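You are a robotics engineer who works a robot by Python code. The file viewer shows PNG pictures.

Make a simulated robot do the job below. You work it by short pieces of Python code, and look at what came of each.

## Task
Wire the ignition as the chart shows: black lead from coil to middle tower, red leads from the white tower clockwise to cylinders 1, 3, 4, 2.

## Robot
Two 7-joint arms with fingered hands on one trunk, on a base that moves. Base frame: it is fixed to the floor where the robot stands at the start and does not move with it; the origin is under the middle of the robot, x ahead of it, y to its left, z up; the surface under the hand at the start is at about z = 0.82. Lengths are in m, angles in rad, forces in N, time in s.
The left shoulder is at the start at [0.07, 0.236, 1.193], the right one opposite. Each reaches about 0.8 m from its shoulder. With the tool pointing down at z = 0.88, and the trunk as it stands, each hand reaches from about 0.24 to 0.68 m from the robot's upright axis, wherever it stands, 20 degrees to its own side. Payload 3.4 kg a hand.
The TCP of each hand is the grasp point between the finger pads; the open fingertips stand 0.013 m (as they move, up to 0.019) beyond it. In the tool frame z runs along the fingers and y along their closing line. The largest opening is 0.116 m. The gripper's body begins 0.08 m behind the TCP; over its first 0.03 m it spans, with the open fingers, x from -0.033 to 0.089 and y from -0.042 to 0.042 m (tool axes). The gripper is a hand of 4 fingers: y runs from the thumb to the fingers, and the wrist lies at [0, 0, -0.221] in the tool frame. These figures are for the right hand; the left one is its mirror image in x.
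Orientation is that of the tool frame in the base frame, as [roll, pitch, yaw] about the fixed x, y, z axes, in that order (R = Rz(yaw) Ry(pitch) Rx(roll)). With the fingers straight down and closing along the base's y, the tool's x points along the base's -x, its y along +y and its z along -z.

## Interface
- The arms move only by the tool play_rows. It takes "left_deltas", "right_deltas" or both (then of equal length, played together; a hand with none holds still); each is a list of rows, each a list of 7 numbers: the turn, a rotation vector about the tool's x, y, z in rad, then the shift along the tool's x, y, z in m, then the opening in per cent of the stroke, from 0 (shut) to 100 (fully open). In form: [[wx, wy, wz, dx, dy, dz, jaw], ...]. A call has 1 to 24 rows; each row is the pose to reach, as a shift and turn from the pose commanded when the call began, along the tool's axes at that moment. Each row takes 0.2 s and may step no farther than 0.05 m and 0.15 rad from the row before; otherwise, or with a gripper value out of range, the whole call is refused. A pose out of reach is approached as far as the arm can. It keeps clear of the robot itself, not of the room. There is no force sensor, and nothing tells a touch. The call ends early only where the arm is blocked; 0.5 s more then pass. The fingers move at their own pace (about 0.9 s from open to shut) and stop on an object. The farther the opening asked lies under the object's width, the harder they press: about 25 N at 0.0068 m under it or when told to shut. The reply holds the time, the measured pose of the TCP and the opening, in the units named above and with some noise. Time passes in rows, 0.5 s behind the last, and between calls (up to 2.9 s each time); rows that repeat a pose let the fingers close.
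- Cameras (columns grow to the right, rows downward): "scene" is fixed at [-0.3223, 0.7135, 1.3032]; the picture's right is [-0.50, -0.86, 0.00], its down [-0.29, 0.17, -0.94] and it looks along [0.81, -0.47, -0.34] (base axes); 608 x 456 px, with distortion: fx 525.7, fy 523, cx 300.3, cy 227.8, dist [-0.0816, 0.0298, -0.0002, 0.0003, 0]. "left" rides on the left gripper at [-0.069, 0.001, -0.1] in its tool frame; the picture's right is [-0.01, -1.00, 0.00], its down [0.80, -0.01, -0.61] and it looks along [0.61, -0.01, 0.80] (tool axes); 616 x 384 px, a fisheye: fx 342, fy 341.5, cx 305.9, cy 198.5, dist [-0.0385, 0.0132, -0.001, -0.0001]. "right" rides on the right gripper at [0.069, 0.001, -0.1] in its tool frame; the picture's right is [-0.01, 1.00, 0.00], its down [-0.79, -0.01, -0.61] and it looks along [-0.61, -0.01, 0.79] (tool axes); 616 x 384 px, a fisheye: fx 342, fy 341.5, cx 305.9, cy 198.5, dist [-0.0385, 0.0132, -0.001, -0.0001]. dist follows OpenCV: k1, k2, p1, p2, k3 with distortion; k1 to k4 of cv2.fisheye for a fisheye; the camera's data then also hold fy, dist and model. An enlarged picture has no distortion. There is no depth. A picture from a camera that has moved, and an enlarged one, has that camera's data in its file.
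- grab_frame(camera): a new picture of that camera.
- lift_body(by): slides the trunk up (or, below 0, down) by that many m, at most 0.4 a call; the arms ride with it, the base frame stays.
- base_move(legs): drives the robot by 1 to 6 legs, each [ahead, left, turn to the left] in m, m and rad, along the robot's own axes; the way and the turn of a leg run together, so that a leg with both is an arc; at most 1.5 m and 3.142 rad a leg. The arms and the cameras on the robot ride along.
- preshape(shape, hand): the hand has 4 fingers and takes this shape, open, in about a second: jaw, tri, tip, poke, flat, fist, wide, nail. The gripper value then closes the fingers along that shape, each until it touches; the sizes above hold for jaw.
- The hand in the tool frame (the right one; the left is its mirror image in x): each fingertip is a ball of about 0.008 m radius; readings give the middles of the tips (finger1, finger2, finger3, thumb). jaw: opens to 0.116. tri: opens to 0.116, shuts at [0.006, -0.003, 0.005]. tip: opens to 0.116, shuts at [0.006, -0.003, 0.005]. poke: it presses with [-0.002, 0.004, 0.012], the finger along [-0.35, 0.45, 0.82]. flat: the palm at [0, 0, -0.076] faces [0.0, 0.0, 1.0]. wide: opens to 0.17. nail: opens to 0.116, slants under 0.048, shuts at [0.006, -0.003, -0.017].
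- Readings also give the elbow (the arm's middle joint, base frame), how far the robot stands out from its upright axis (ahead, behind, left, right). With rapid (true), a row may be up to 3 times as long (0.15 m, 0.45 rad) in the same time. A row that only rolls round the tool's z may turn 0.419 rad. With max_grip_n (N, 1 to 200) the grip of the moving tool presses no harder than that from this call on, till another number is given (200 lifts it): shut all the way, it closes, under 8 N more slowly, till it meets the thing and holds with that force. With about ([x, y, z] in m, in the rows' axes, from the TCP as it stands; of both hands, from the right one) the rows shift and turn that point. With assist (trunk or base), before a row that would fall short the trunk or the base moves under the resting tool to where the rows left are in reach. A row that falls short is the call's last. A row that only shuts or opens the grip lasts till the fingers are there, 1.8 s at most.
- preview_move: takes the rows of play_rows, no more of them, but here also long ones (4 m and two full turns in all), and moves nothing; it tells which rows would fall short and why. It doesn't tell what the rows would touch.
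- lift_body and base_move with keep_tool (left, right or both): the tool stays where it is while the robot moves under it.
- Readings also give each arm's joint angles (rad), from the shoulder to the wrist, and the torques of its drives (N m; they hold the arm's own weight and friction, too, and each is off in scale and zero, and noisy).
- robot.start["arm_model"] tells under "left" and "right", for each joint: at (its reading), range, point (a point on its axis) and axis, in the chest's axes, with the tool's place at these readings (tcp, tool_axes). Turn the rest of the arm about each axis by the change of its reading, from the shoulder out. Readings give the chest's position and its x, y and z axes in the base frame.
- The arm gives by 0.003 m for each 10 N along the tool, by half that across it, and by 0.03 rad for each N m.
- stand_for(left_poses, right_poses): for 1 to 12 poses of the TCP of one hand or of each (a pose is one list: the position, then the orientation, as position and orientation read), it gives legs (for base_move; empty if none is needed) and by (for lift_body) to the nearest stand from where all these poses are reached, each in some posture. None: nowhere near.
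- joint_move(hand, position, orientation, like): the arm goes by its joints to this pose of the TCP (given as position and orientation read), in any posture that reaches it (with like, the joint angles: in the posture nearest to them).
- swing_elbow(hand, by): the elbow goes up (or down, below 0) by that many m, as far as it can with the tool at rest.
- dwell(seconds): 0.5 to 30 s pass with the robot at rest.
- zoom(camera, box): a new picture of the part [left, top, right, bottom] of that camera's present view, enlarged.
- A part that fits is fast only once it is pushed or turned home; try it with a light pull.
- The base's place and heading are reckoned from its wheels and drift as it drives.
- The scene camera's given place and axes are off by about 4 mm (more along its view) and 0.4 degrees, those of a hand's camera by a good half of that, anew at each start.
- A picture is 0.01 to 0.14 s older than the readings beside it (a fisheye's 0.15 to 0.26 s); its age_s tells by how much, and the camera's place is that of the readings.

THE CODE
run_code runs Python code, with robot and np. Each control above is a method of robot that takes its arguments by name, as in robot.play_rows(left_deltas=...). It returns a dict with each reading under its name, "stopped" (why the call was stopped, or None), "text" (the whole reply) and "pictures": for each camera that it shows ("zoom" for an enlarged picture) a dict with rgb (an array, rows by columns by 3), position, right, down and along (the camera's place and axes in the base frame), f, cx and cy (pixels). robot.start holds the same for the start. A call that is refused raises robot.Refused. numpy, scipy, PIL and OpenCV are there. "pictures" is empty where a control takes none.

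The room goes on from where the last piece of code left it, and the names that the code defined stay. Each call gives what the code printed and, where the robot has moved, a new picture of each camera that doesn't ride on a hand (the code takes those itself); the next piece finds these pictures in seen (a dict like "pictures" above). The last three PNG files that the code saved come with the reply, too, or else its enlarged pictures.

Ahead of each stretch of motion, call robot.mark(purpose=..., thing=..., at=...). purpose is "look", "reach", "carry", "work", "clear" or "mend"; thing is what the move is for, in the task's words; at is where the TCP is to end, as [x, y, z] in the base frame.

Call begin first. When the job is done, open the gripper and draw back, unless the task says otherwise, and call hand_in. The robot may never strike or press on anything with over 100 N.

Request:
begin()

```text
The code runs in /workdir/runs/start0.
time: 0.0
left_position: [0.5048, 0.2683, 1.1043]
left_orientation: [-3.141, -0.002, -3.14]
left_finger_gap: 0.116
left_shape: jaw
left_fingertips: [[-0.0189, 0.0657, 0.005], [0.0194, 0.0651, 0.0048], [0.0191, -0.0654, 0.0051], [-0.0189, -0.0657, 0.0047]]
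left_joint angles: [1.534, 0.841, -1.101, 1.555, -1.606, 2.012, -0.871]
left_joint torques: [12.14, 0.59, 4.73, -0.05, 0.1, -0.12, -0.04]
left_elbow: [0.2716, 0.4224, 1.1992]
right_position: [0.457, -0.1657, 1.1216]
right_orientation: [-3.142, -0.001, -3.141]
right_finger_gap: 0.1159
right_shape: jaw
right_fingertips: [[0.0194, 0.0665, 0.0052], [-0.0186, 0.0661, 0.0046], [-0.0183, -0.0661, 0.005], [0.0192, -0.0656, 0.0048]]
right_joint angles: [1.602, 0.695, -1.138, 1.733, -1.468, 2.011, 2.637]
right_joint torques: [10.21, -0.05, 4.16, -1.19, 0.16, -0.07, 0.07]
right_elbow: [0.2975, -0.3917, 1.2117]
trunk travel left (down, up): [-0.7, 0.24]
robot x, y, heading: [0.0026, 0.0017, 0.002]
stands out: [0.6, 0.263, 0.498, 0.465]
chest position: [0.003, 0.0002, 1.1944]
chest axes: [[1.0, 0.0, -0.0031], [0.0, 1.0, -0.0003], [0.0031, 0.0003, 1.0]]
at 0 s; pictures: scene
```

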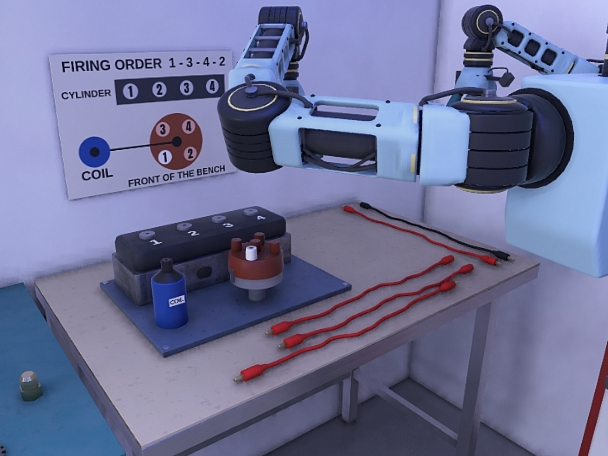

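```python
from PIL import Image
import cv2, json
def save(p,name):
    Image.fromarray(p['rgb']).save(name)
print(robot.start.keys())
print(robot.start['arm_model'])
s=robot.start['pictures']['scene']
print({k:v for k,v in s.items() if k!='rgb'})
L=robot.grab_frame(camera='left'); R=robot.grab_frame(camera='right')
l0=L['pictures']['left']; r0=R['pictures']['right']
print({k:v for k,v in l0.items() if k!='rgb'})
print({k:v for k,v in r0.items() if k!='rgb'})
Image.fromarray(l0['rgb']).resize((1232,768),Image.LANCZOS).save('l.png')
Image.fromarray(r0['rgb']).resize((1232,768),Image.LANCZOS).save('r.png')
z=robot.zoom(camera='scene',box=[90,180,360,380]);save(z['pictures']['zoom'],'z.png')
print({k:v for k,v in z['pictures']['zoom'].items() if k!='rgb'})
```

```text
dict_keys(['stopped', 'text', 'time', 'left_position', 'left_orientation', 'left_finger_gap', 'left_shape', 'left_fingertips', 'left_joint angles', 'left_joint torques', 'left_elbow', 'right_position', 'right_orientation', 'right_finger_gap', 'right_shape', 'right_fingertips', 'right_joint angles', 'right_joint torques', 'right_elbow', 'trunk travel left (down, up)', 'robot x, y, heading', 'stands out', 'chest position', 'chest axes', 'pictures', 'arm_model'])
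{'left': {'at': [1.53467, 0.84177, -1.10095, 1.55526, -1.60623, 2.01149, -0.87127], 'range': [[-1.15192, 2.96706], [-0.40143, 2.56563], [-2.56563, 2.56563], [0.03491, 2.51327], [-2.86234, 2.86234], [-2.00713, 2.00713], [-3.00197, 3.00197]], 'point': [[0.0663, 0.1688, 0.0003], [0.0663, 0.2357, 0.0004], [0.121, 0.2969, -0.0014], [0.2679, 0.4227, 0.0067], [0.3537, 0.3878, 0.0477], [0.4961, 0.2676, 0.1364], [0.4964, 0.2676, 0.0814]], 'axis': [[0.0, -1.0, -0.0003], [0.0331, -0.0003, 0.9995], [-0.6657, -0.7459, 0.0218], [0.308, -0.3013, -0.9024], [-0.69, 0.5823, -0.4299], [0.6437, 0.7652, 0.0034], [-0.005, -0.0002, 1.0]], 'slides': [False, False, False, False, False, False, False], 'tcp': [0.4972, 0.2677, -0.085], 'tool_axes': [[-1.0, -0.0002, -0.005], [-0.0002, 1.0, 0.0002], [0.005, 0.0002, -1.0]]}, 'right': {'at': [1.60186, 0.69499, -1.13865, 1.73329, -1.46852, 2.01114, 2.63702], 'range': [[-1.15192, 2.96706], [-0.40143, 2.56563], [-2.56563, 2.56563], [0.03491, 2.51327], [-2.86234, 2.86234], [-2.00713, 2.00713], [-3.00197, 3.00197]], 'point': [[0.0663, -0.1696, 0.0002], [0.0663, -0.2365, 0.0002], [0.1293, -0.289, 0.0024], [0.2925, -0.3916, 0.0199], [0.3591, -0.3296, 0.0644], [0.4489, -0.1662, 0.1528], [0.4492, -0.1662, 0.0978]], 'axis': [[0.0, -1.0, -0.0003], [0.0342, 0.0003, -0.9994], [0.7676, -0.6404, 0.0261], [-0.2991, -0.322, 0.8982], [0.4351, 0.7917, 0.4288], [-0.8753, 0.4835, -0.0044], [0.0052, 0.0003, -1.0]], 'slides': [False, False, False, False, False, False, False], 'tcp': [0.4501, -0.1661, -0.0686], 'tool_axes': [[-1.0, 0.0002, -0.0052], [0.0002, 1.0, 0.0003], [0.0052, 0.0003, -1.0]]}}
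{'position': array([-0.3223,  0.7135,  1.3032]), 'right': array([-0.5025, -0.8645,  0.    ]), 'down': array([-0.2917,  0.1696, -0.9414]), 'along': array([ 0.8139, -0.4731, -0.3374]), 'f': 525.7, 'cx': 300.3, 'cy': 227.8, 'fy': 523.0, 'dist': array([-0.0816,  0.0298, -0.0002,  0.0003,  0.    ]), 'model': 'radial', 'age_s': 0.048}
{'position': array([0.5731, 0.2713, 1.2044]), 'right': array([ 9.5e-03, -1.0e+00,  7.0e-04]), 'down': array([-0.7933, -0.0071,  0.6088]), 'along': array([-0.6088, -0.0064, -0.7933]), 'f': 342.0, 'cx': 305.9, 'cy': 198.5, 'fy': 341.5, 'dist': array([-0.0385,  0.0132, -0.001 , -0.0001]), 'model': 'fisheye', 'age_s': 0.22}
{'position': array([ 0.3882, -0.1654,  1.2223]), 'right': array([ 9.2e-03,  1.0e+00, -9.0e-04]), 'down': array([ 0.7951, -0.0067,  0.6063]), 'along': array([ 0.6063, -0.0063, -0.7951]), 'f': 342.0, 'cx': 305.9, 'cy': 198.5, 'fy': 341.5, 'dist': array([-0.0385,  0.0132, -0.001 , -0.0001]), 'model': 'fisheye', 'age_s': 0.21}
{'position': array([-0.3223,  0.7135,  1.3032]), 'right': array([-0.5025, -0.8645,  0.    ]), 'down': array([-0.2917,  0.1696, -0.9414]), 'along': array([ 0.8139, -0.4731, -0.3374]), 'f': 1163.8, 'cx': 474.8, 'cy': 108.3, 'age_s': 0.048}
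at 0 s; pictures: l.png, r.png, z.png
```

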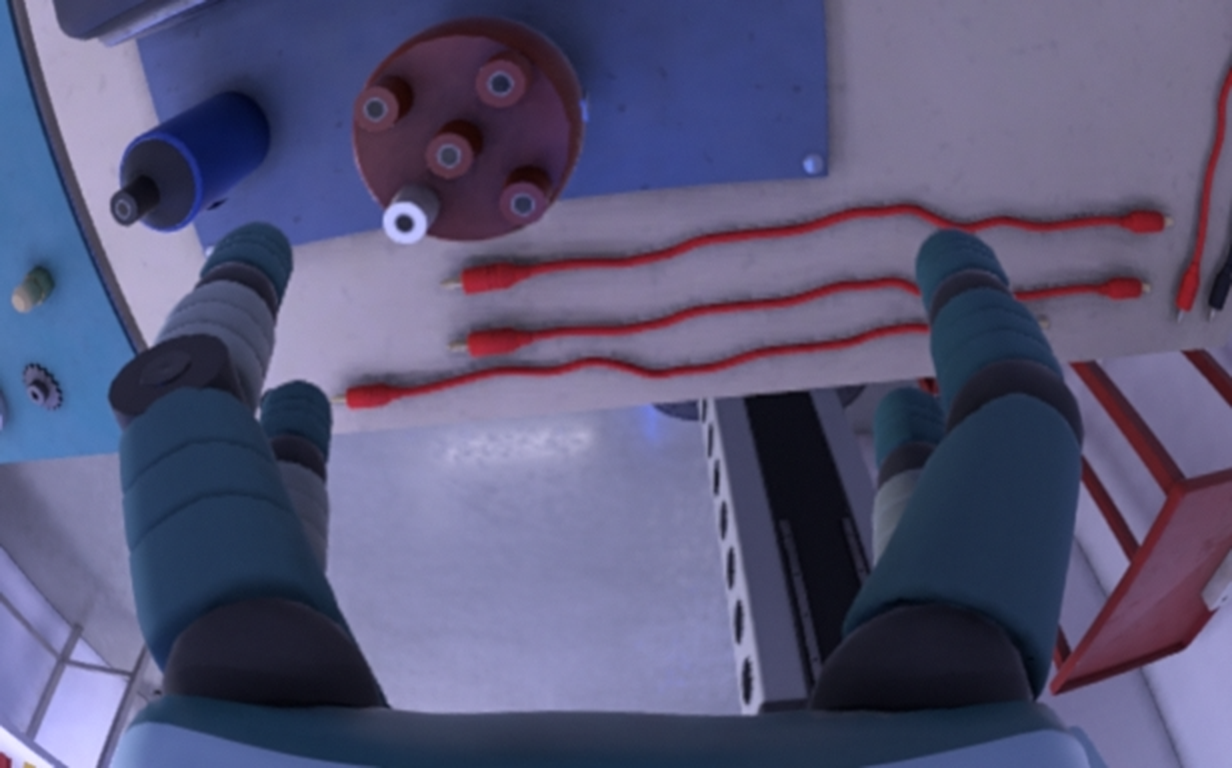

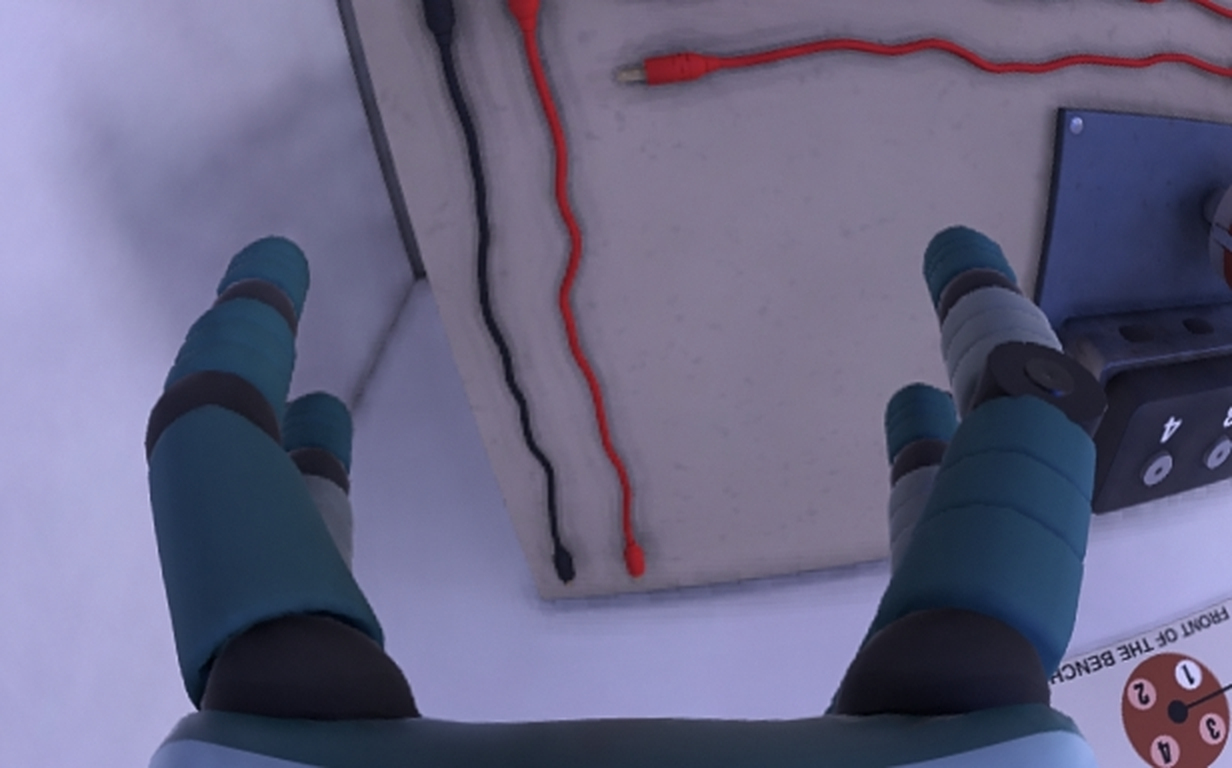

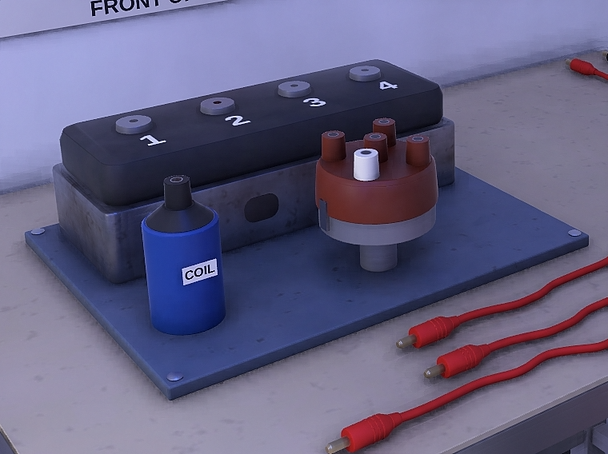

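```python
Z={}
def zm(cam,box,name):
    z=robot.zoom(camera=cam,box=box)['pictures']['zoom']; Z[name]=z; save(z,name+'.png'); print(name,z['rgb'].shape,{k:v for k,v in z.items() if k in('f','cx','cy')}); return z
zm('scene',[40,40,250,210],'chart')
zm('scene',[215,225,305,305],'dist')
zm('scene',[225,305,335,390],'plugs')
```

```text
chart (454, 608, 3) {'f': 1356.2, 'cx': 714.3, 'cy': 500.6}
dist (454, 608, 3) {'f': 2959.7, 'cx': 531.8, 'cy': 15.7}
plugs (454, 608, 3) {'f': 2751.0, 'cx': 411.4, 'cy': -406.9}
at 0 s; pictures: chart.png, dist.png, plugs.png
```

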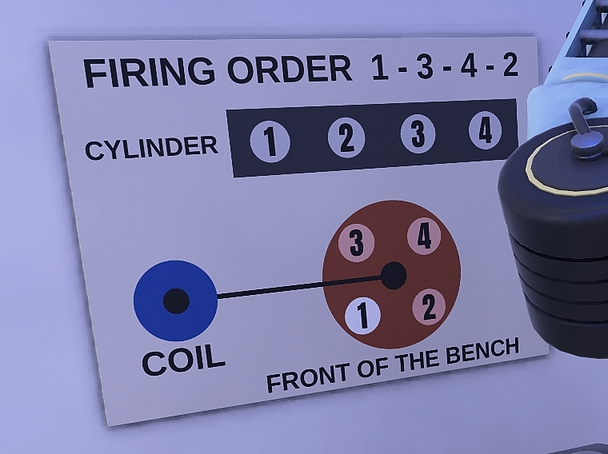

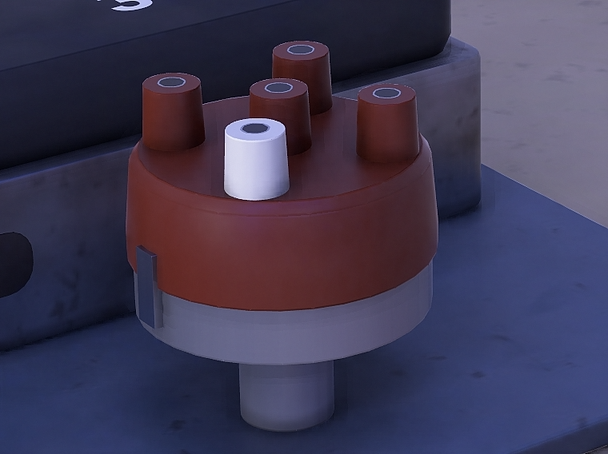

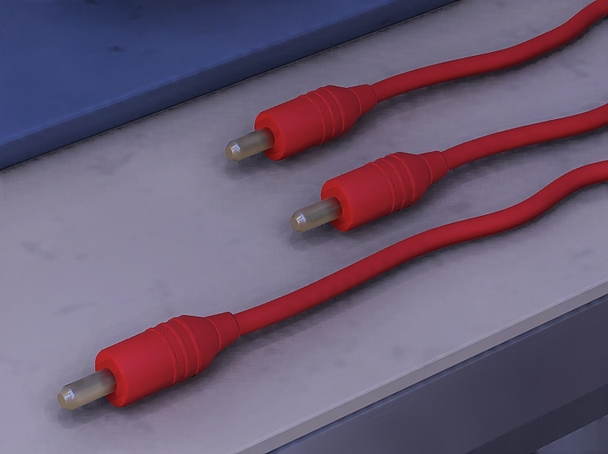

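```python
zm('scene',[425,235,525,310],'plugsB')
zm('scene',[330,185,410,245],'plugsC')
zm('scene',[130,195,280,275],'cyl')
```

```text
plugsB (454, 608, 3) {'f': 3103.4, 'cx': -739.6, 'cy': -42.3}
plugsC (454, 608, 3) {'f': 3944.9, 'cx': -220.7, 'cy': 324.1}
cyl (454, 608, 3) {'f': 2109.0, 'cx': 689.4, 'cy': 197.7}
at 0 s; pictures: plugsB.png, plugsC.png, cyl.png
```

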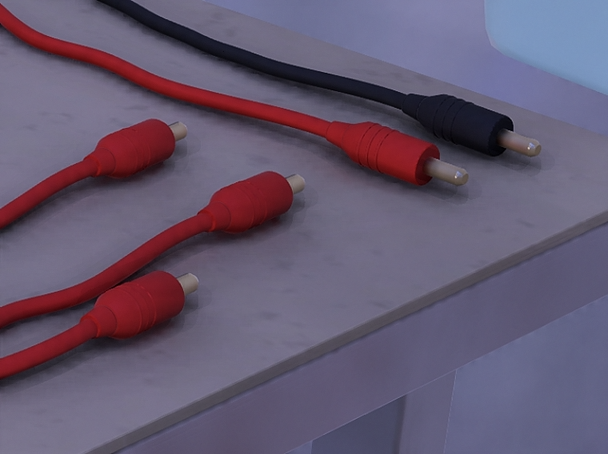

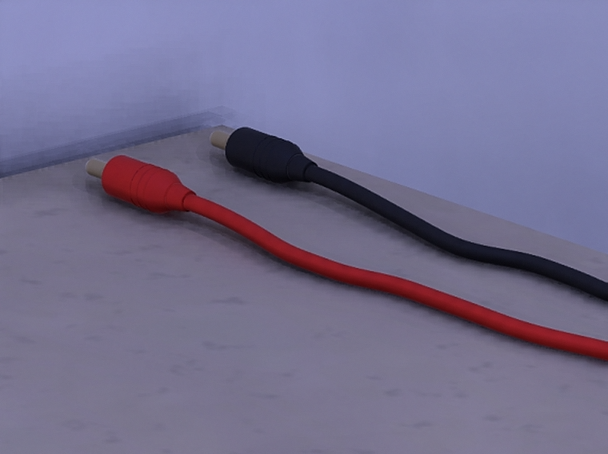

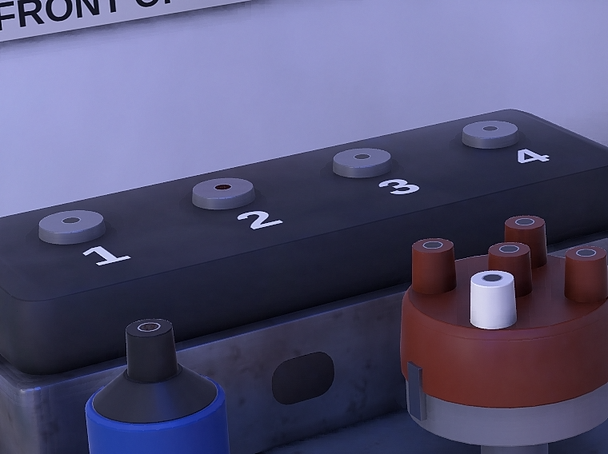

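```python
zm('left',[160,0,320,130],'Ldist')
zm('left',[40,30,160,130],'Lcoil')
zm('left',[150,115,290,215],'Lplugs')
```

```text
Ldist (616, 616, 3) {'f': 1061.4, 'cx': 565.6, 'cy': 801.5}
Lcoil (616, 616, 3) {'f': 879.9, 'cx': 1025.5, 'cy': 729.7}
Lplugs (616, 616, 3) {'f': 1337.3, 'cx': 677.9, 'cy': 454.8}
at 0 s; pictures: Ldist.png, Lcoil.png, Lplugs.png
```

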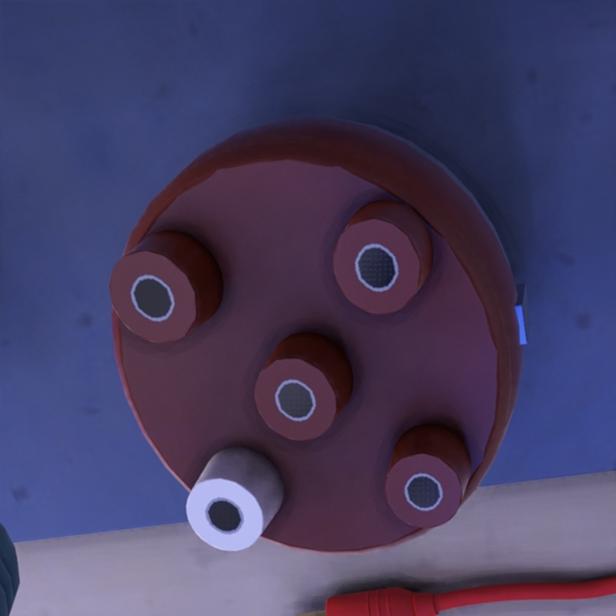

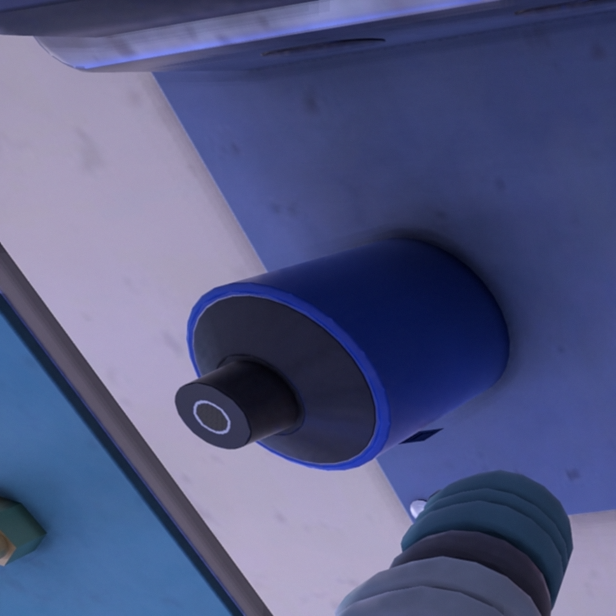

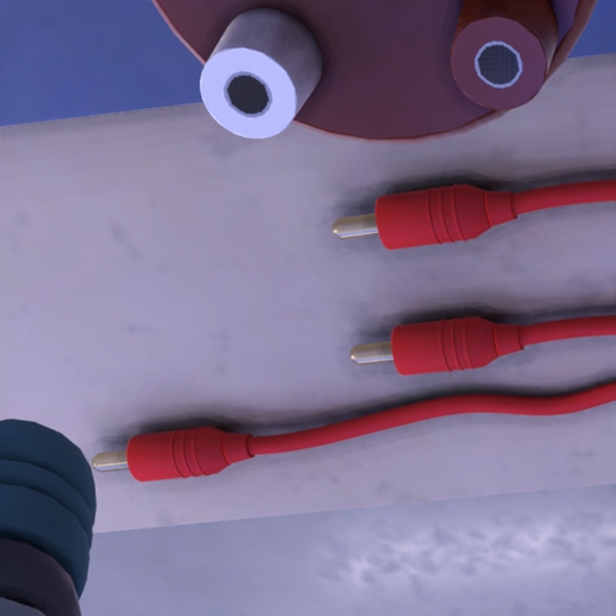

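```python
def ray(p,u,v):
    m=p.get('model',None)
    fx=p['f']; fy=p.get('fy',fx)
    if m=='fisheye':
        K=np.array([[fx,0,p['cx']],[0,fy,p['cy']],[0,0,1.]])
        xd=(u-p['cx'])/fx; yd=(v-p['cy'])/fy; thd=np.hypot(xd,yd); th=thd; k=p['dist']
        for _ in range(20):
            th=thd/(1+k[0]*th**2+k[1]*th**4+k[2]*th**6+k[3]*th**8)
        s=np.sin(th)/max(thd,1e-9); c=np.array([xd*s,yd*s,np.cos(th)])
    elif m=='radial':
        K=np.array([[fx,0,p['cx']],[0,fy,p['cy']],[0,0,1.]])
        x,y=cv2.undistortPoints(np.array([[[u,v]]],float),K,np.array(p['dist']))[0,0]; c=np.array([x,y,1.])
    else:
        c=np.array([(u-p['cx'])/fx,(v-p['cy'])/fy,1.])
    d=c[0]*np.array(p['right'])+c[1]*np.array(p['down'])+c[2]*np.array(p['along'])
    return np.array(p['position'],float),d/np.linalg.norm(d)
def proj(p,X):
    X=np.array(X,float)-p['position']; c=np.array([X@p['right'],X@p['down'],X@p['along']])
    m=p.get('model',None); fx=p['f']; fy=p.get('fy',fx)
    if m=='fisheye':
        r=np.hypot(c[0],c[1]); th=np.arctan2(r,c[2]); k=p['dist']; thd=th*(1+k[0]*th**2+k[1]*th**4+k[2]*th**6+k[3]*th**8)
        return np.array([p['cx']+fx*thd*c[0]/r,p['cy']+fy*thd*c[1]/r])
    x,y=c[0]/c[2],c[1]/c[2]
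    if m=='radial':
        k=p['dist']; r2=x*x+y*y; g=1+k[0]*r2+k[1]*r2*r2+k[4]*r2**3
        x,y=x*g+2*k[2]*x*y+k[3]*(r2+2*x*x), y*g+k[2]*(r2+2*y*y)+2*k[3]*x*y
    return np.array([p['cx']+fx*x,p['cy']+fy*y])
def onz(p,u,v,z):
    o,d=ray(p,u,v); return o+d*(z-o[2])/d[2]
def tri(obs):
    A=np.zeros((3,3));b=np.zeros(3);rs=[]
    for p,u,v in obs:
        o,d=ray(p,u,v);M=np.eye(3)-np.outer(d,d);A+=M;b+=M@o;rs.append((o,M))
    X=np.linalg.solve(A,b); return X,[float(np.linalg.norm(M@(X-o))) for o,M in rs]
np.set_printoptions(precision=4,suppress=True,linewidth=150)
print({k:v for k,v in Z['Ldist'].items() if k!='rgb'})
T={}
for n,a,b in [('white',(255,128),(225,514)),('t3',(171,82),(152,297)),('t4',(300,49),(376,267)),('t2',(386,93),(423,492)),('mid',(278,88),(295,400))]:
    T[n],e=tri([(Z['dist'],*a),(Z['Ldist'],*b)]); print(n,T[n],np.round(e,4))
print('coil',tri([(Z['cyl'],148,326),(Z['Lcoil'],211,417)]))
for n,a,b in [('A tip',(226,153),(334,230)),('B tip',(292,223),(351,355)),('C tip',(59,400),(92,463)),('A neck',(376,93),(515,205)),('B neck',(445,161),(522,337)),('C neck',(237,325),(251,446))]:
    print(n,tri([(Z['plugs'],*a),(Z['Lplugs'],*b)]))
zm('right',[530,170,616,270],'Rcyl')
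zm('right',[250,250,350,310],'Rfar')
zm('left',[520,80,616,180],'Lright')
```

```text
{'position': array([0.5731, 0.2713, 1.2044]), 'right': array([ 0.0095, -1.    ,  0.0007]), 'down': array([-0.7933, -0.0071,  0.6088]), 'along': array([-0.6088, -0.0064, -0.7933]), 'f': 1061.4, 'cx': 565.6, 'cy': 801.5, 'age_s': 0.22}
white [0.47   0.3537 0.9553] [0.0001 0.0001]
t3 [0.5192 0.3605 0.9557] [0.0004 0.0004]
t4 [0.5255 0.311  0.9561] [0. 0.]
t2 [0.4759 0.3045 0.9555] [0.0002 0.0002]
mid [0.4975 0.3325 0.9555] [0.0001 0.0001]
coil (array([0.4907, 0.5005, 0.9553]), [0.0015622011837098148, 0.001562201183709596])
A tip (array([0.376 , 0.3759, 0.8344]), [0.0006373610321514745, 0.0006373610321514845])
B tip (array([0.3297, 0.3768, 0.8343]), [0.00025695580976652375, 0.00025695580976658214])
C tip (array([0.2836, 0.4741, 0.8341]), [0.0004326371270868478, 0.0004326371270867064])
A neck (array([0.3845, 0.3178, 0.8351]), [0.001217518342304236, 0.001217518342304172])
B neck (array([0.3368, 0.3189, 0.8345]), [0.0008714882897766041, 0.0008714882897765061])
C neck (array([0.2911, 0.4161, 0.834 ]), [0.0005550349430844827, 0.000555034943084646])
Rcyl (616, 616, 3) {'f': 1044.5, 'cx': -820.6, 'cy': 206.6}
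Rfar (616, 616, 3) {'f': 2004.1, 'cx': 344.5, 'cy': -188.6}
Lright (616, 616, 3) {'f': 870.4, 'cx': -641.8, 'cy': 576.4}
at 0 s; pictures: Rcyl.png, Rfar.png, Lright.png
```

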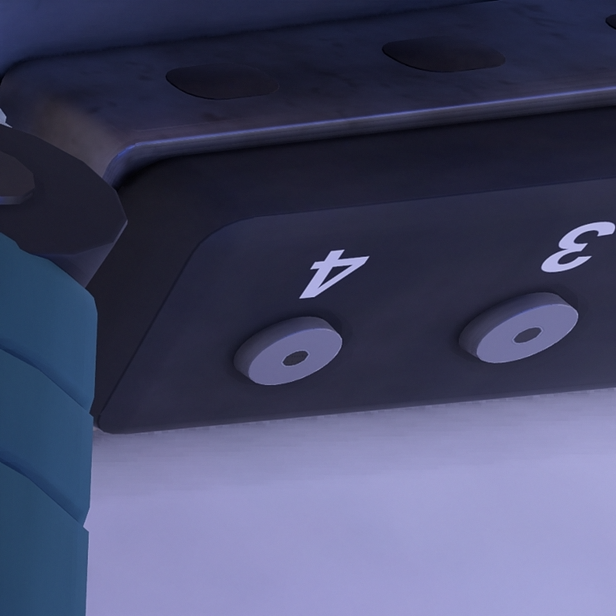

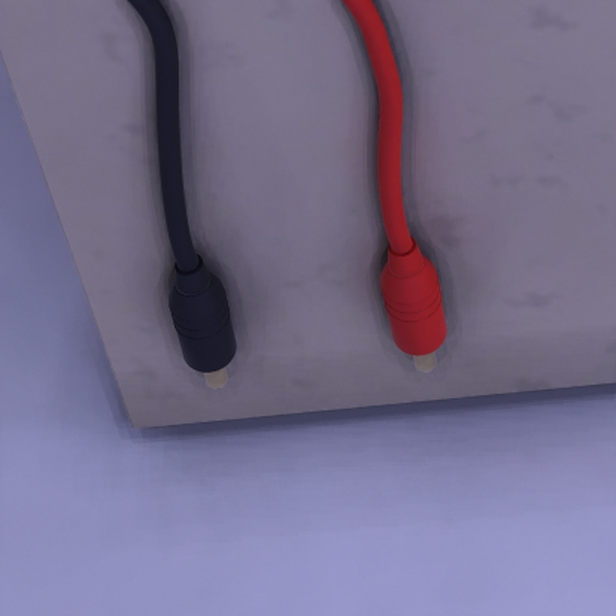

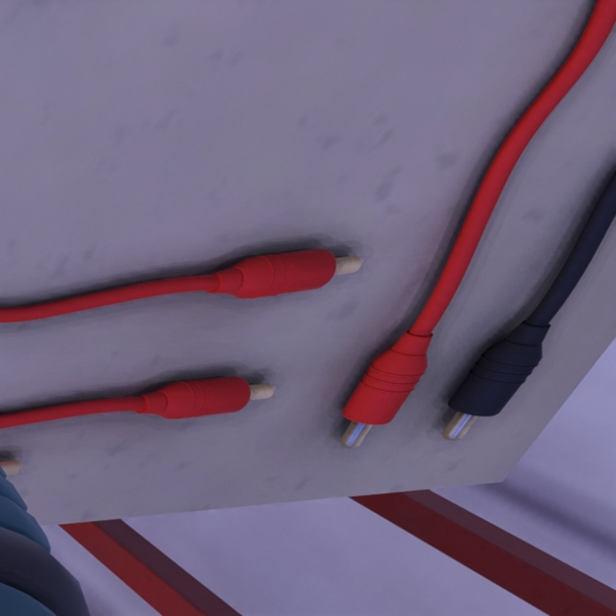

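```python
print('c4',tri([(Z['cyl'],489,128),(Z['Rcyl'],295,358)]))
print('c3',tri([(Z['cyl'],361,155),(Z['Rcyl'],527,335)]))
for n,a,b in [('A2 tip',(186,129),(361,263)),('A2 neck',(88,166),(217,283)),('B2 tip',(303,181),(274,390)),('B2 neck',(203,221),(143,404)),('D tip',(467,178),(348,444)),('D neck',(331,131),(421,331)),('K tip',(539,149),(449,437)),('K neck',(407,103),(537,321))]:
    print(n,tri([(Z['plugsB'],*a),(Z['Lright'],*b)]), onz(Z['plugsB'],*a,0.834))
for n,a,b in [('Dfar tip',(87,165),(427,370)),('Dfar neck',(191,202),(401,247)),('Kfar tip',(212,136),(218,386)),('Kfar neck',(312,172),(187,262))]:
    print(n,tri([(Z['plugsC'],*a),(Z['Rfar'],*b)]), onz(Z['plugsC'],*a,0.834))
print('C2', onz(Z['plugsB'],198,281,0.834), onz(Z['plugsB'],85,325,0.834))
for u,v in [(71,220),(222,187),(361,155),(489,128)]:
    print(onz(Z['cyl'],u,v,0.93))
for u,v in [(143,449),(540,264),(35,279),(420,196)]:
    print('table',onz(s,u,v,0.823))
zm('right',[290,10,390,60],'RA2')
zm('right',[190,0,290,50],'RD')
zm('scene',[140,245,200,335],'coil')
```

```text
c4 (array([0.6794, 0.2554, 0.9463]), [0.0046989109226102865, 0.004698910922610248])
c3 (array([0.6683, 0.3341, 0.9467]), [0.005264808520421991, 0.005264808520421806])
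A2 tip (array([ 0.458 , -0.1544,  0.8335]), [0.0012875413867011792, 0.0012875413867011532]) [ 0.4585 -0.156   0.834 ]
A2 neck (array([ 0.45  , -0.096 ,  0.8346]), [0.00013369071421763816, 0.00013369071421760883]) [ 0.4511 -0.0973  0.834 ]
B2 tip (array([ 0.4001, -0.1552,  0.8335]), [0.001153666597752979, 0.0011536665977530803]) [ 0.4005 -0.1566  0.834 ]
B2 neck (array([ 0.3932, -0.0969,  0.834 ]), [0.0003502854508442576, 0.0003502854508442431]) [ 0.3934 -0.0976  0.834 ]
D tip (array([ 0.3718, -0.2108,  0.8328]), [0.0015417361930378304, 0.0015417361930378794]) [ 0.3716 -0.2118  0.834 ]
D neck (array([ 0.4287, -0.2022,  0.8333]), [0.0011124385812389035, 0.0011124385812389264]) [ 0.4288 -0.2031  0.834 ]
K tip (array([ 0.3761, -0.2564,  0.8331]), [0.0015592404999717733, 0.0015592404999717035]) [ 0.3765 -0.2581  0.834 ]
K neck (array([ 0.4336, -0.2505,  0.8331]), [0.0013018700142081259, 0.0013018700142080402]) [ 0.4336 -0.2515  0.834 ]
Dfar tip (array([ 0.907 , -0.1439,  0.8329]), [0.0023868464132462326, 0.0023868464132464225]) [ 0.9101 -0.1442  0.834 ]
Dfar neck (array([ 0.8489, -0.1525,  0.8327]), [0.002072892975967621, 0.0020728929759676776]) [ 0.8504 -0.1519  0.834 ]
Kfar tip (array([ 0.9133, -0.2094,  0.8334]), [0.00213563682811803, 0.002135636828118125]) [ 0.9171 -0.2104  0.834 ]
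Kfar neck (array([ 0.8549, -0.2157,  0.8331]), [0.0022968758836847745, 0.0022968758836846123]) [ 0.8578 -0.2158  0.834 ]
C2 [ 0.3583 -0.0586  0.834 ] [ 0.3529 -0.0002  0.834 ]
[0.7072 0.4795 0.93  ]
[0.7175 0.3967 0.93  ]
[0.7305 0.3127 0.93  ]
[0.7393 0.2303 0.93  ]
table [0.2207 0.626  0.823 ]
table [ 0.3444 -0.3117  0.823 ]
table [0.839  0.7017 0.823 ]
table [ 0.9074 -0.455   0.823 ]
RA2 (616, 616, 3) {'f': 1821.4, 'cx': 95.8, 'cy': 1285.5}
RD (616, 616, 3) {'f': 1710.6, 'cx': 701.4, 'cy': 1310.2}
coil (454, 608, 3) {'f': 2607.9, 'cx': 955.6, 'cy': -86.2}
at 0 s; pictures: RA2.png, RD.png, coil.png
```

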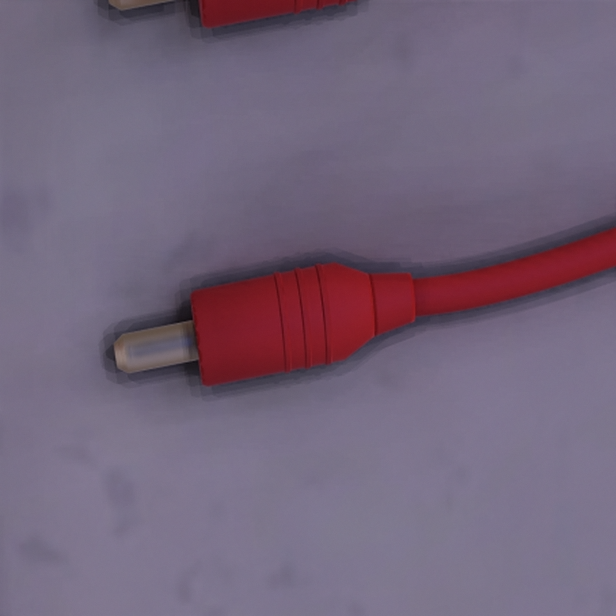

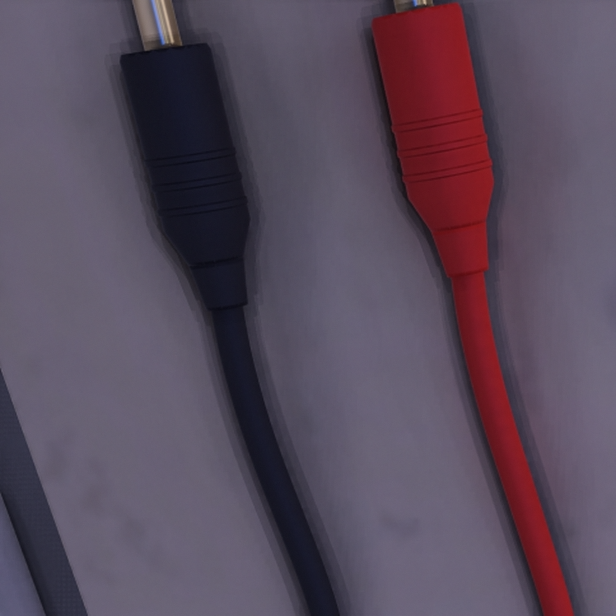

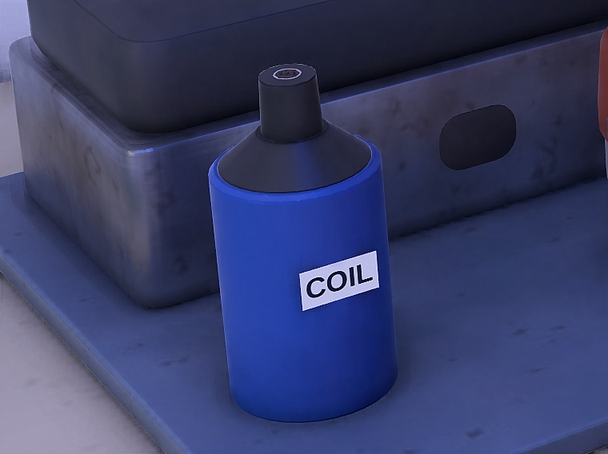

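```python
robot.mark(purpose='reach',thing='black lead',at=[0.40,-0.254,0.833])
r=robot.preshape(shape='tip',hand='right')
print(r['text'])
p=robot.grab_frame(camera='right')['pictures']['right']
Image.fromarray(p['rgb']).resize((1232,768),Image.LANCZOS).save('r.png')
```

```text
time: 0.9
left_position: [0.5047, 0.2683, 1.1047]
left_orientation: [-3.141, -0.002, -3.14]
left_finger_gap: 0.116
left_shape: jaw
left_fingertips: [[-0.0189, 0.0657, 0.005], [0.0194, 0.0651, 0.0048], [0.0191, -0.0654, 0.0051], [-0.0189, -0.0657, 0.0047]]
left_joint angles: [1.536, 0.841, -1.101, 1.553, -1.606, 2.012, -0.871]
left_joint torques: [12.21, 0.66, 4.57, -0.08, 0.08, -0.12, -0.02]
left_elbow: [0.2716, 0.4224, 1.1992]
right_position: [0.4569, -0.1657, 1.1218]
right_orientation: [-3.142, -0.001, -3.141]
right_finger_gap: 0.1159
right_shape: tip
right_fingertips: [[0.0194, 0.0665, 0.0052], [-0.0186, 0.0661, 0.0046], [-0.0183, -0.0661, 0.005], [0.0192, -0.0656, 0.0048]]
right_joint angles: [1.602, 0.695, -1.138, 1.733, -1.468, 2.012, 2.637]
right_joint torques: [10.47, -0.53, 4.43, -1.25, 0.16, -0.04, 0.08]
right_elbow: [0.2964, -0.3906, 1.2138]
trunk travel left (down, up): [-0.7, 0.24]
robot x, y, heading: [0.0026, 0.0017, 0.002]
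stands out: [0.6, 0.263, 0.498, 0.465]
chest position: [0.003, 0.0002, 1.1944]
chest axes: [[1.0, 0.0, -0.0031], [0.0, 1.0, -0.0003], [0.0031, 0.0003, 1.0]]
at 1 s; pictures: scene, r.png
```

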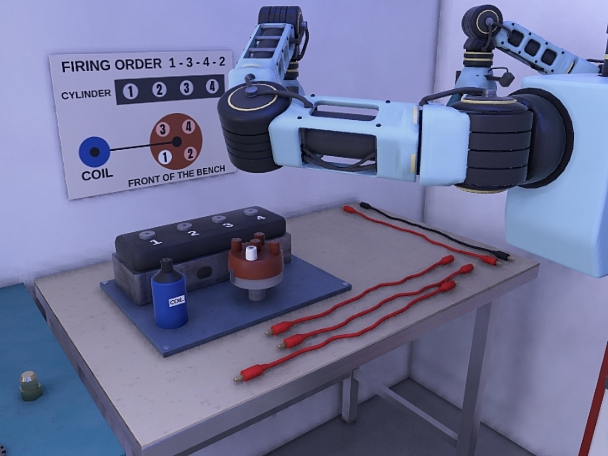

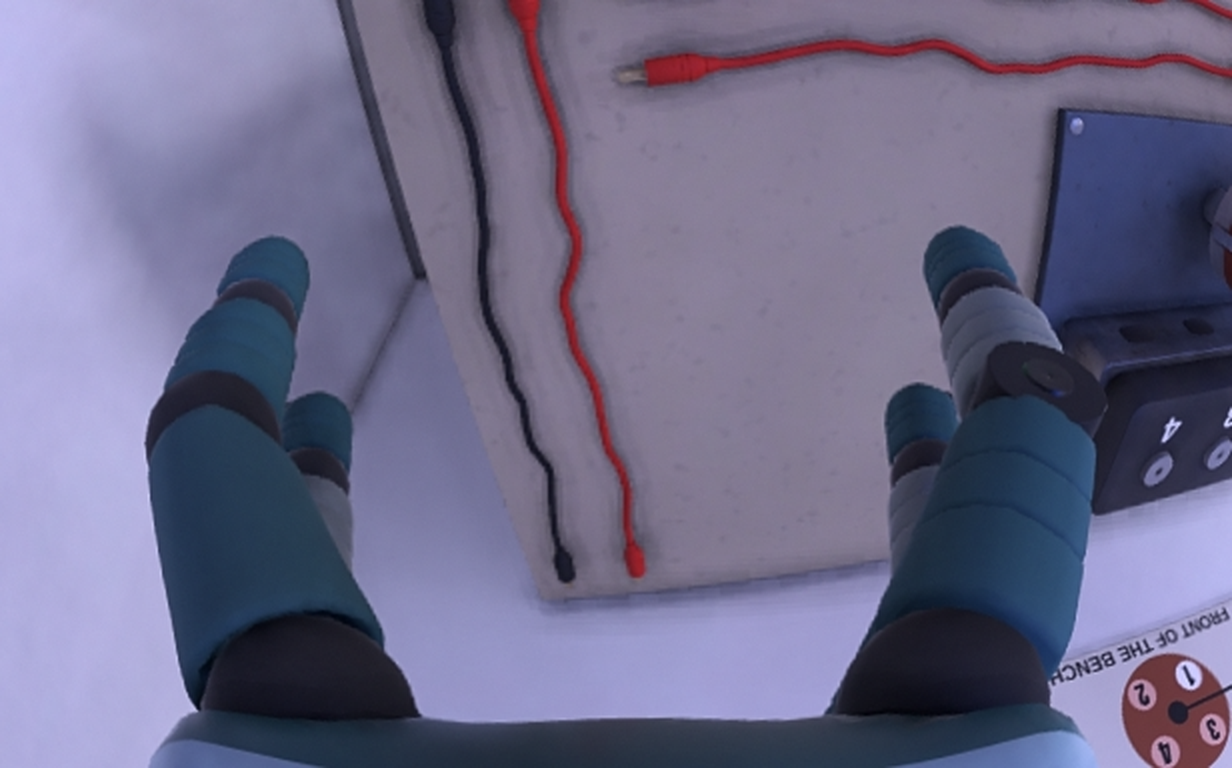

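```python
from scipy.spatial.transform import Rotation as Rot, Slerp
def Rm(rpy): return Rot.from_euler('xyz',rpy).as_matrix()
def rpy(R): return Rot.from_matrix(R).as_euler('xyz')
ST={'r':r}
def pose(h,r=None):
    r=r or ST['r']; return np.array(r[h+'_position'],float),Rm(r[h+'_orientation'])
p0,R0=pose('right')
rows=[]
for k,(f,j) in enumerate([(0.15,80),(0.4,60),(0.7,40),(0.9,30),(1,30)]):
    d=R0.T@(np.array([0.0,-0.07,-0.05])*f); rows.append([0,0,0,*d,j])
r=robot.play_rows(right_deltas=rows); ST['r']=r
print(r['text'])
p=robot.grab_frame(camera='right')['pictures']['right']; r1=p
Image.fromarray(p['rgb']).resize((1232,768),Image.LANCZOS).save('r.png')
```

```text
time: 2.6
left_position: [0.5048, 0.2682, 1.1043]
left_orientation: [-3.141, -0.002, -3.14]
left_finger_gap: 0.116
left_shape: jaw
left_fingertips: [[-0.0189, 0.0657, 0.005], [0.0194, 0.0651, 0.0048], [0.0191, -0.0654, 0.0051], [-0.0189, -0.0657, 0.0047]]
left_joint angles: [1.532, 0.843, -1.101, 1.555, -1.607, 2.011, -0.873]
left_joint torques: [12.37, 0.13, 4.7, -0.08, 0.07, -0.12, -0.01]
left_elbow: [0.2711, 0.4253, 1.2004]
right_position: [0.4558, -0.236, 1.0728]
right_orientation: [-3.142, -0.001, -3.141]
right_finger_gap: 0.0375
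right_shape: tip
right_fingertips: [[0.0189, 0.0282, 0.0049], [-0.0194, 0.0283, 0.005], [-0.0197, -0.0281, 0.0055], [0.0189, -0.0262, 0.0039]]
right_joint angles: [1.634, 0.965, -1.337, 1.838, -1.459, 1.836, 2.463]
right_joint torques: [8.88, -0.37, 4.72, -1.41, 0.11, -0.04, 0.09]
right_elbow: [0.2472, -0.4451, 1.2133]
right joints allow a turn about the tool's z of: [0.524, -5.411]
trunk travel left (down, up): [-0.7, 0.24]
robot x, y, heading: [0.0026, 0.0017, 0.002]
stands out: [0.6, 0.263, 0.497, 0.515]
chest position: [0.0044, -0.0, 1.194]
chest axes: [[1.0, 0.0, -0.0029], [0.0, 1.0, -0.0001], [0.0029, 0.0001, 1.0]]
at 3 s; pictures: scene, r.png
```

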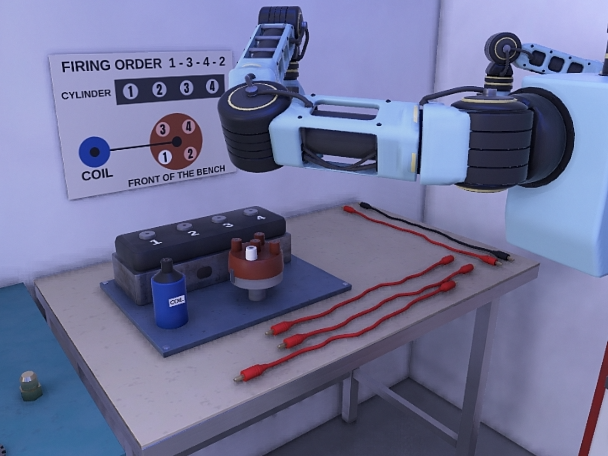

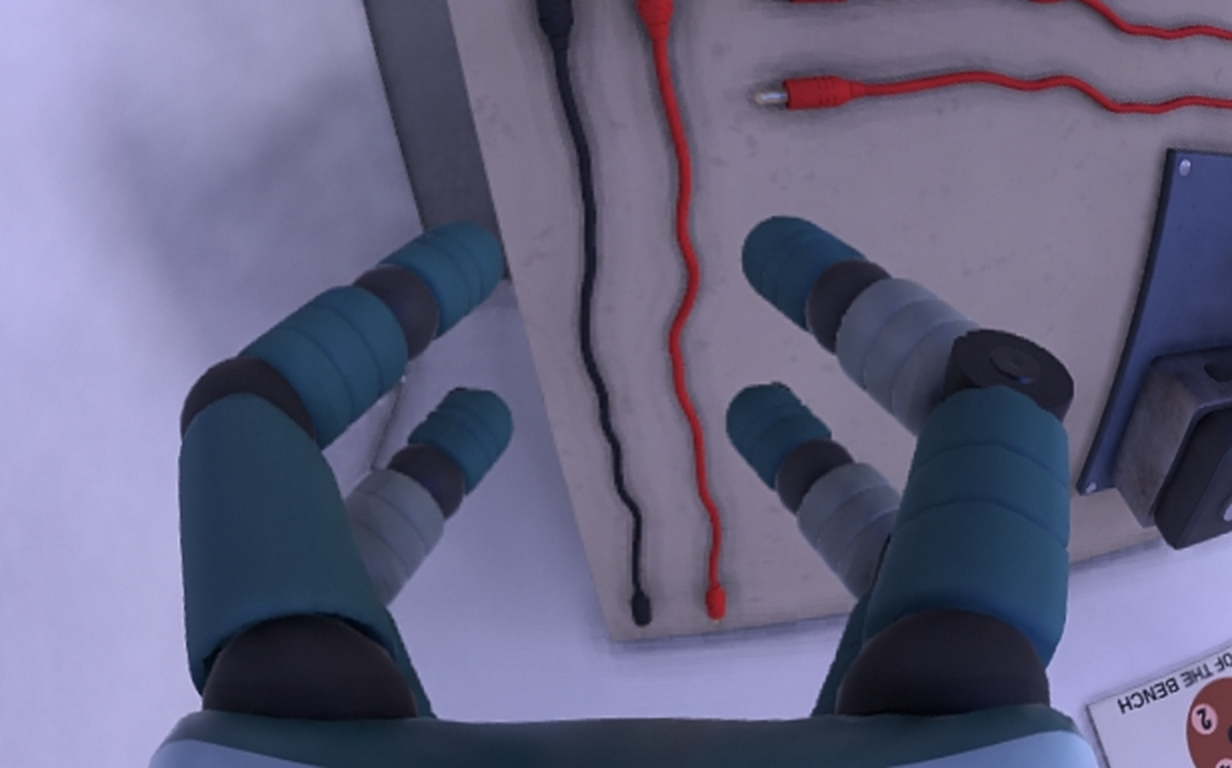

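```python
import time
AM=robot.start['arm_model']
def fk(h,q):
    m=AM[h]; R=np.eye(3); t=np.zeros(3); pts=[];axs=[]
    for i in range(7):
        a=np.array(m['axis'][i]);a=a/np.linalg.norm(a); p=np.array(m['point'][i])
        pts.append(R@p+t); axs.append(R@a)
        Ri=Rot.from_rotvec(a*(q[i]-m['at'][i])).as_matrix()
        t=R@(p-Ri@p)+t; R=R@Ri
    return R@np.array(m['tcp'])+t, R@np.array(m['tool_axes']).T, np.array(pts), np.array(axs)
for h in('left','right'):
    p,R,pts,_=fk(h,r[h+'_joint angles']); C=np.array(r['chest axes']).T
    print(C@p+r['chest position'],r[h+'_position'],C@pts[3]+r['chest position'],r[h+'_elbow'])
def ik(h,p,R,q0,n=60,w=0.0,qpref=None):
    q=np.array(q0,float); rg=np.array(AM[h]['range'])
    for _ in range(n):
        pp,RR,pts,axs=fk(h,q)
        e=np.r_[p-pp,0.3*Rot.from_matrix(R@RR.T).as_rotvec()]
        if np.linalg.norm(e)<2e-4: break
        J=np.r_[np.cross(axs,pp-pts).T,0.3*axs.T]
        free=np.ones(7,bool)
        for it in range(3):
            Jf=J*free
            dq=Jf.T@np.linalg.solve(Jf@Jf.T+1e-4*np.eye(6),e)
            bad=((q<=rg[:,0]+1e-6)&(dq<0))|((q>=rg[:,1]-1e-6)&(dq>0))
            if not bad.any(): break
            free&=~bad
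        dq*=min(1,0.4/max(1e-9,np.abs(dq).max()))
        q=np.clip(q+dq,rg[:,0],rg[:,1])
    return q,np.linalg.norm(e)
def Rz(a): return Rot.from_euler('z',a).as_matrix()
SG={'right':1.,'left':-1.}   # camera lies at +SG along tool x
def R_pick(h,pin_az,tilt=0):
    a=np.array([np.cos(pin_az),np.sin(pin_az),0]); z=np.array([0,0,-1.])
    a,z=a*np.cos(tilt)-z*np.sin(tilt), z*np.cos(tilt)+a*np.sin(tilt)
    x=-SG[h]*a; return np.c_[x,np.cross(z,x),z]
def R_ins(h,from_az,tilt=0):
    z=-np.array([np.cos(from_az),np.sin(from_az),0]); up=np.array([0,0,1.])
    z,up=z*np.cos(tilt)-up*np.sin(tilt), up*np.cos(tilt)+z*np.sin(tilt)
    x=SG[h]*up; return np.c_[x,np.cross(z,x),z]
d2r=np.pi/180
# quick analytic test: shoulder-wrist distance and least wrist bend
def quick(h,p,R,b):
    S=np.array([b[0],b[1],1.194+b[3]])+Rz(b[2])@np.array([0.0663,0.236*(-SG[h]),0])
    W=p-0.2215*R[:,2]; d=np.linalg.norm(W-S)
    l1,l2=0.275,0.306
    if d>l1+l2: return d,999
    g=np.arccos((d*d+l2*l2-l1*l1)/(2*d*l2)); th=np.arccos((W-S)@R[:,2]/d)
    return d,abs(th-g)/d2r
S0={'white':(0.47,0.354,0.952),'t3':(0.519,0.360,0.952),'t4':(0.525,0.311,0.952),'t2':(0.476,0.3045,0.952),'mid':(0.4975,0.3325,0.952),'coil':(0.49,0.50,0.952),'c1':(0.65,0.49,0.945),'c2':(0.66,0.41,0.945),'c3':(0.67,0.331,0.945),'c4':(0.68,0.252,0.945)}
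tasks=[('right','mid',-128),('right','coil',205),('right','white',187),('left','white',150),('left','c1',130),('left','t3',68),('right','c3',-130),('right','t4',-83),('right','c4',-110),('right','t2',-128),('left','c2',175)]
picks=[('right',(0.415,-0.253),186),('right',(0.62,0.02),-60),('left',(0.38,0.335),98),('left',(0.29,0.435),98),('right',(0.455,-0.115),-82)]
for b in [(0,0.2,0,0),(0.05,0.25,0,-0.05),(0.05,0.3,0,-0.1),(0.08,0.25,0,-0.1),(0.05,0.3,-0.15,-0.1),(0.05,0.25,0.13,-0.1)]:
    print(b)
    print('  ',[(n,*np.round(quick(h,np.array(S0[n])+[0,0,0.035],R_ins(h,a*d2r),b),2).tolist()) for h,n,a in tasks])
    print('  ',[np.round(quick(h,np.array([*p,0.835]),R_pick(h,a*d2r),b),2).tolist() for h,p,a in picks])
zm('scene',[300,260,608,456],'legs')
zm('left',[300,170,616,384],'Lbase')
```

```text
[0.5013 0.2683 1.1064] [0.5048, 0.2682, 1.1043] [0.2721 0.4229 1.1994] [0.2711, 0.4253, 1.2004]
[ 0.4544 -0.236   1.0734] [0.4558, -0.236, 1.0728] [ 0.2486 -0.4454  1.2119] [0.2472, -0.4451, 1.2133]
(0, 0.2, 0, 0)
   [('mid', 0.41, 7.04), ('coil', 0.54, 22.33), ('white', 0.46, 24.36), ('white', 0.3, 1.19), ('c1', 0.54, 57.27), ('t3', 0.59, 999.0), ('c3', 0.55, 15.8), ('t4', 0.54, 63.22), ('c4', 0.58, 999.0), ('t2', 0.38, 7.33), ('c2', 0.43, 9.46)]
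   [[0.43, 32.35], [0.57, 67.25], [0.36, 19.1], [0.26, 1.18], [0.42, 30.0]]
(0.05, 0.25, 0, -0.05)
   [('mid', 0.32, 16.11), ('coil', 0.46, 9.21), ('white', 0.37, 16.58), ('white', 0.23, 11.74), ('c1', 0.46, 39.44), ('t3', 0.52, 93.94), ('c3', 0.47, 1.71), ('t4', 0.47, 53.22), ('c4', 0.52, 41.89), ('t2', 0.3, 14.78), ('c2', 0.37, 20.21)]
   [[0.41, 35.57], [0.51, 53.4], [0.32, 21.51], [0.2, 2.56], [0.37, 29.91]]
(0.05, 0.3, 0, -0.1)
   [('mid', 0.28, 18.0), ('coil', 0.4, 2.76), ('white', 0.31, 5.66), ('white', 0.21, 29.58), ('c1', 0.43, 28.31), ('t3', 0.5, 85.65), ('c3', 0.44, 0.76), ('t4', 0.45, 56.46), ('c4', 0.5, 44.26), ('t2', 0.26, 15.43), ('c2', 0.36, 25.41)]
   [[0.44, 46.49], [0.51, 58.19], [0.33, 32.85], [0.2, 17.98], [0.38, 39.27]]
(0.08, 0.25, 0, -0.1)
   [('mid', 0.28, 27.17), ('coil', 0.43, 7.35), ('white', 0.35, 16.61), ('white', 0.17, 19.99), ('c1', 0.42, 34.96), ('t3', 0.47, 87.87), ('c3', 0.42, 7.8), ('t4', 0.43, 46.35), ('c4', 0.47, 33.61), ('t2', 0.25, 25.76), ('c2', 0.32, 30.41)]
   [[0.38, 38.72], [0.48, 52.45], [0.28, 26.63], [0.16, 12.54], [0.34, 33.21]]
(0.05, 0.3, -0.15, -0.1)
   [('mid', 0.32, 15.16), ('coil', 0.42, 3.89), ('white', 0.34, 2.84), ('white', 0.18, 25.27), ('c1', 0.4, 28.2), ('t3', 0.47, 82.0), ('c3', 0.47, 5.71), ('t4', 0.48, 61.3), ('c4', 0.54, 50.48), ('t2', 0.29, 13.44), ('c2', 0.32, 27.41)]
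   [[0.46, 49.59], [0.54, 66.14], [0.3, 28.75], [0.17, 13.95], [0.41, 43.17]]
(0.05, 0.25, 0.13, -0.1)
   [('mid', 0.27, 26.06), ('coil', 0.42, 5.69), ('white', 0.34, 15.14), ('white', 0.22, 24.78), ('c1', 0.47, 38.06), ('t3', 0.53, 97.13), ('c3', 0.42, 6.99), ('t4', 0.42, 47.52), ('c4', 0.47, 34.8), ('t2', 0.24, 24.28), ('c2', 0.38, 27.71)]
   [[0.39, 39.69], [0.48, 52.44], [0.34, 33.18], [0.22, 19.3], [0.34, 33.72]]
legs (454, 608, 3) {'f': 999.8, 'cx': 0.5, 'cy': -5.1}
Lbase (616, 616, 3) {'f': 371.7, 'cx': 6.9, 'cy': 148.4}
at 3 s; pictures: legs.png, Lbase.png
```

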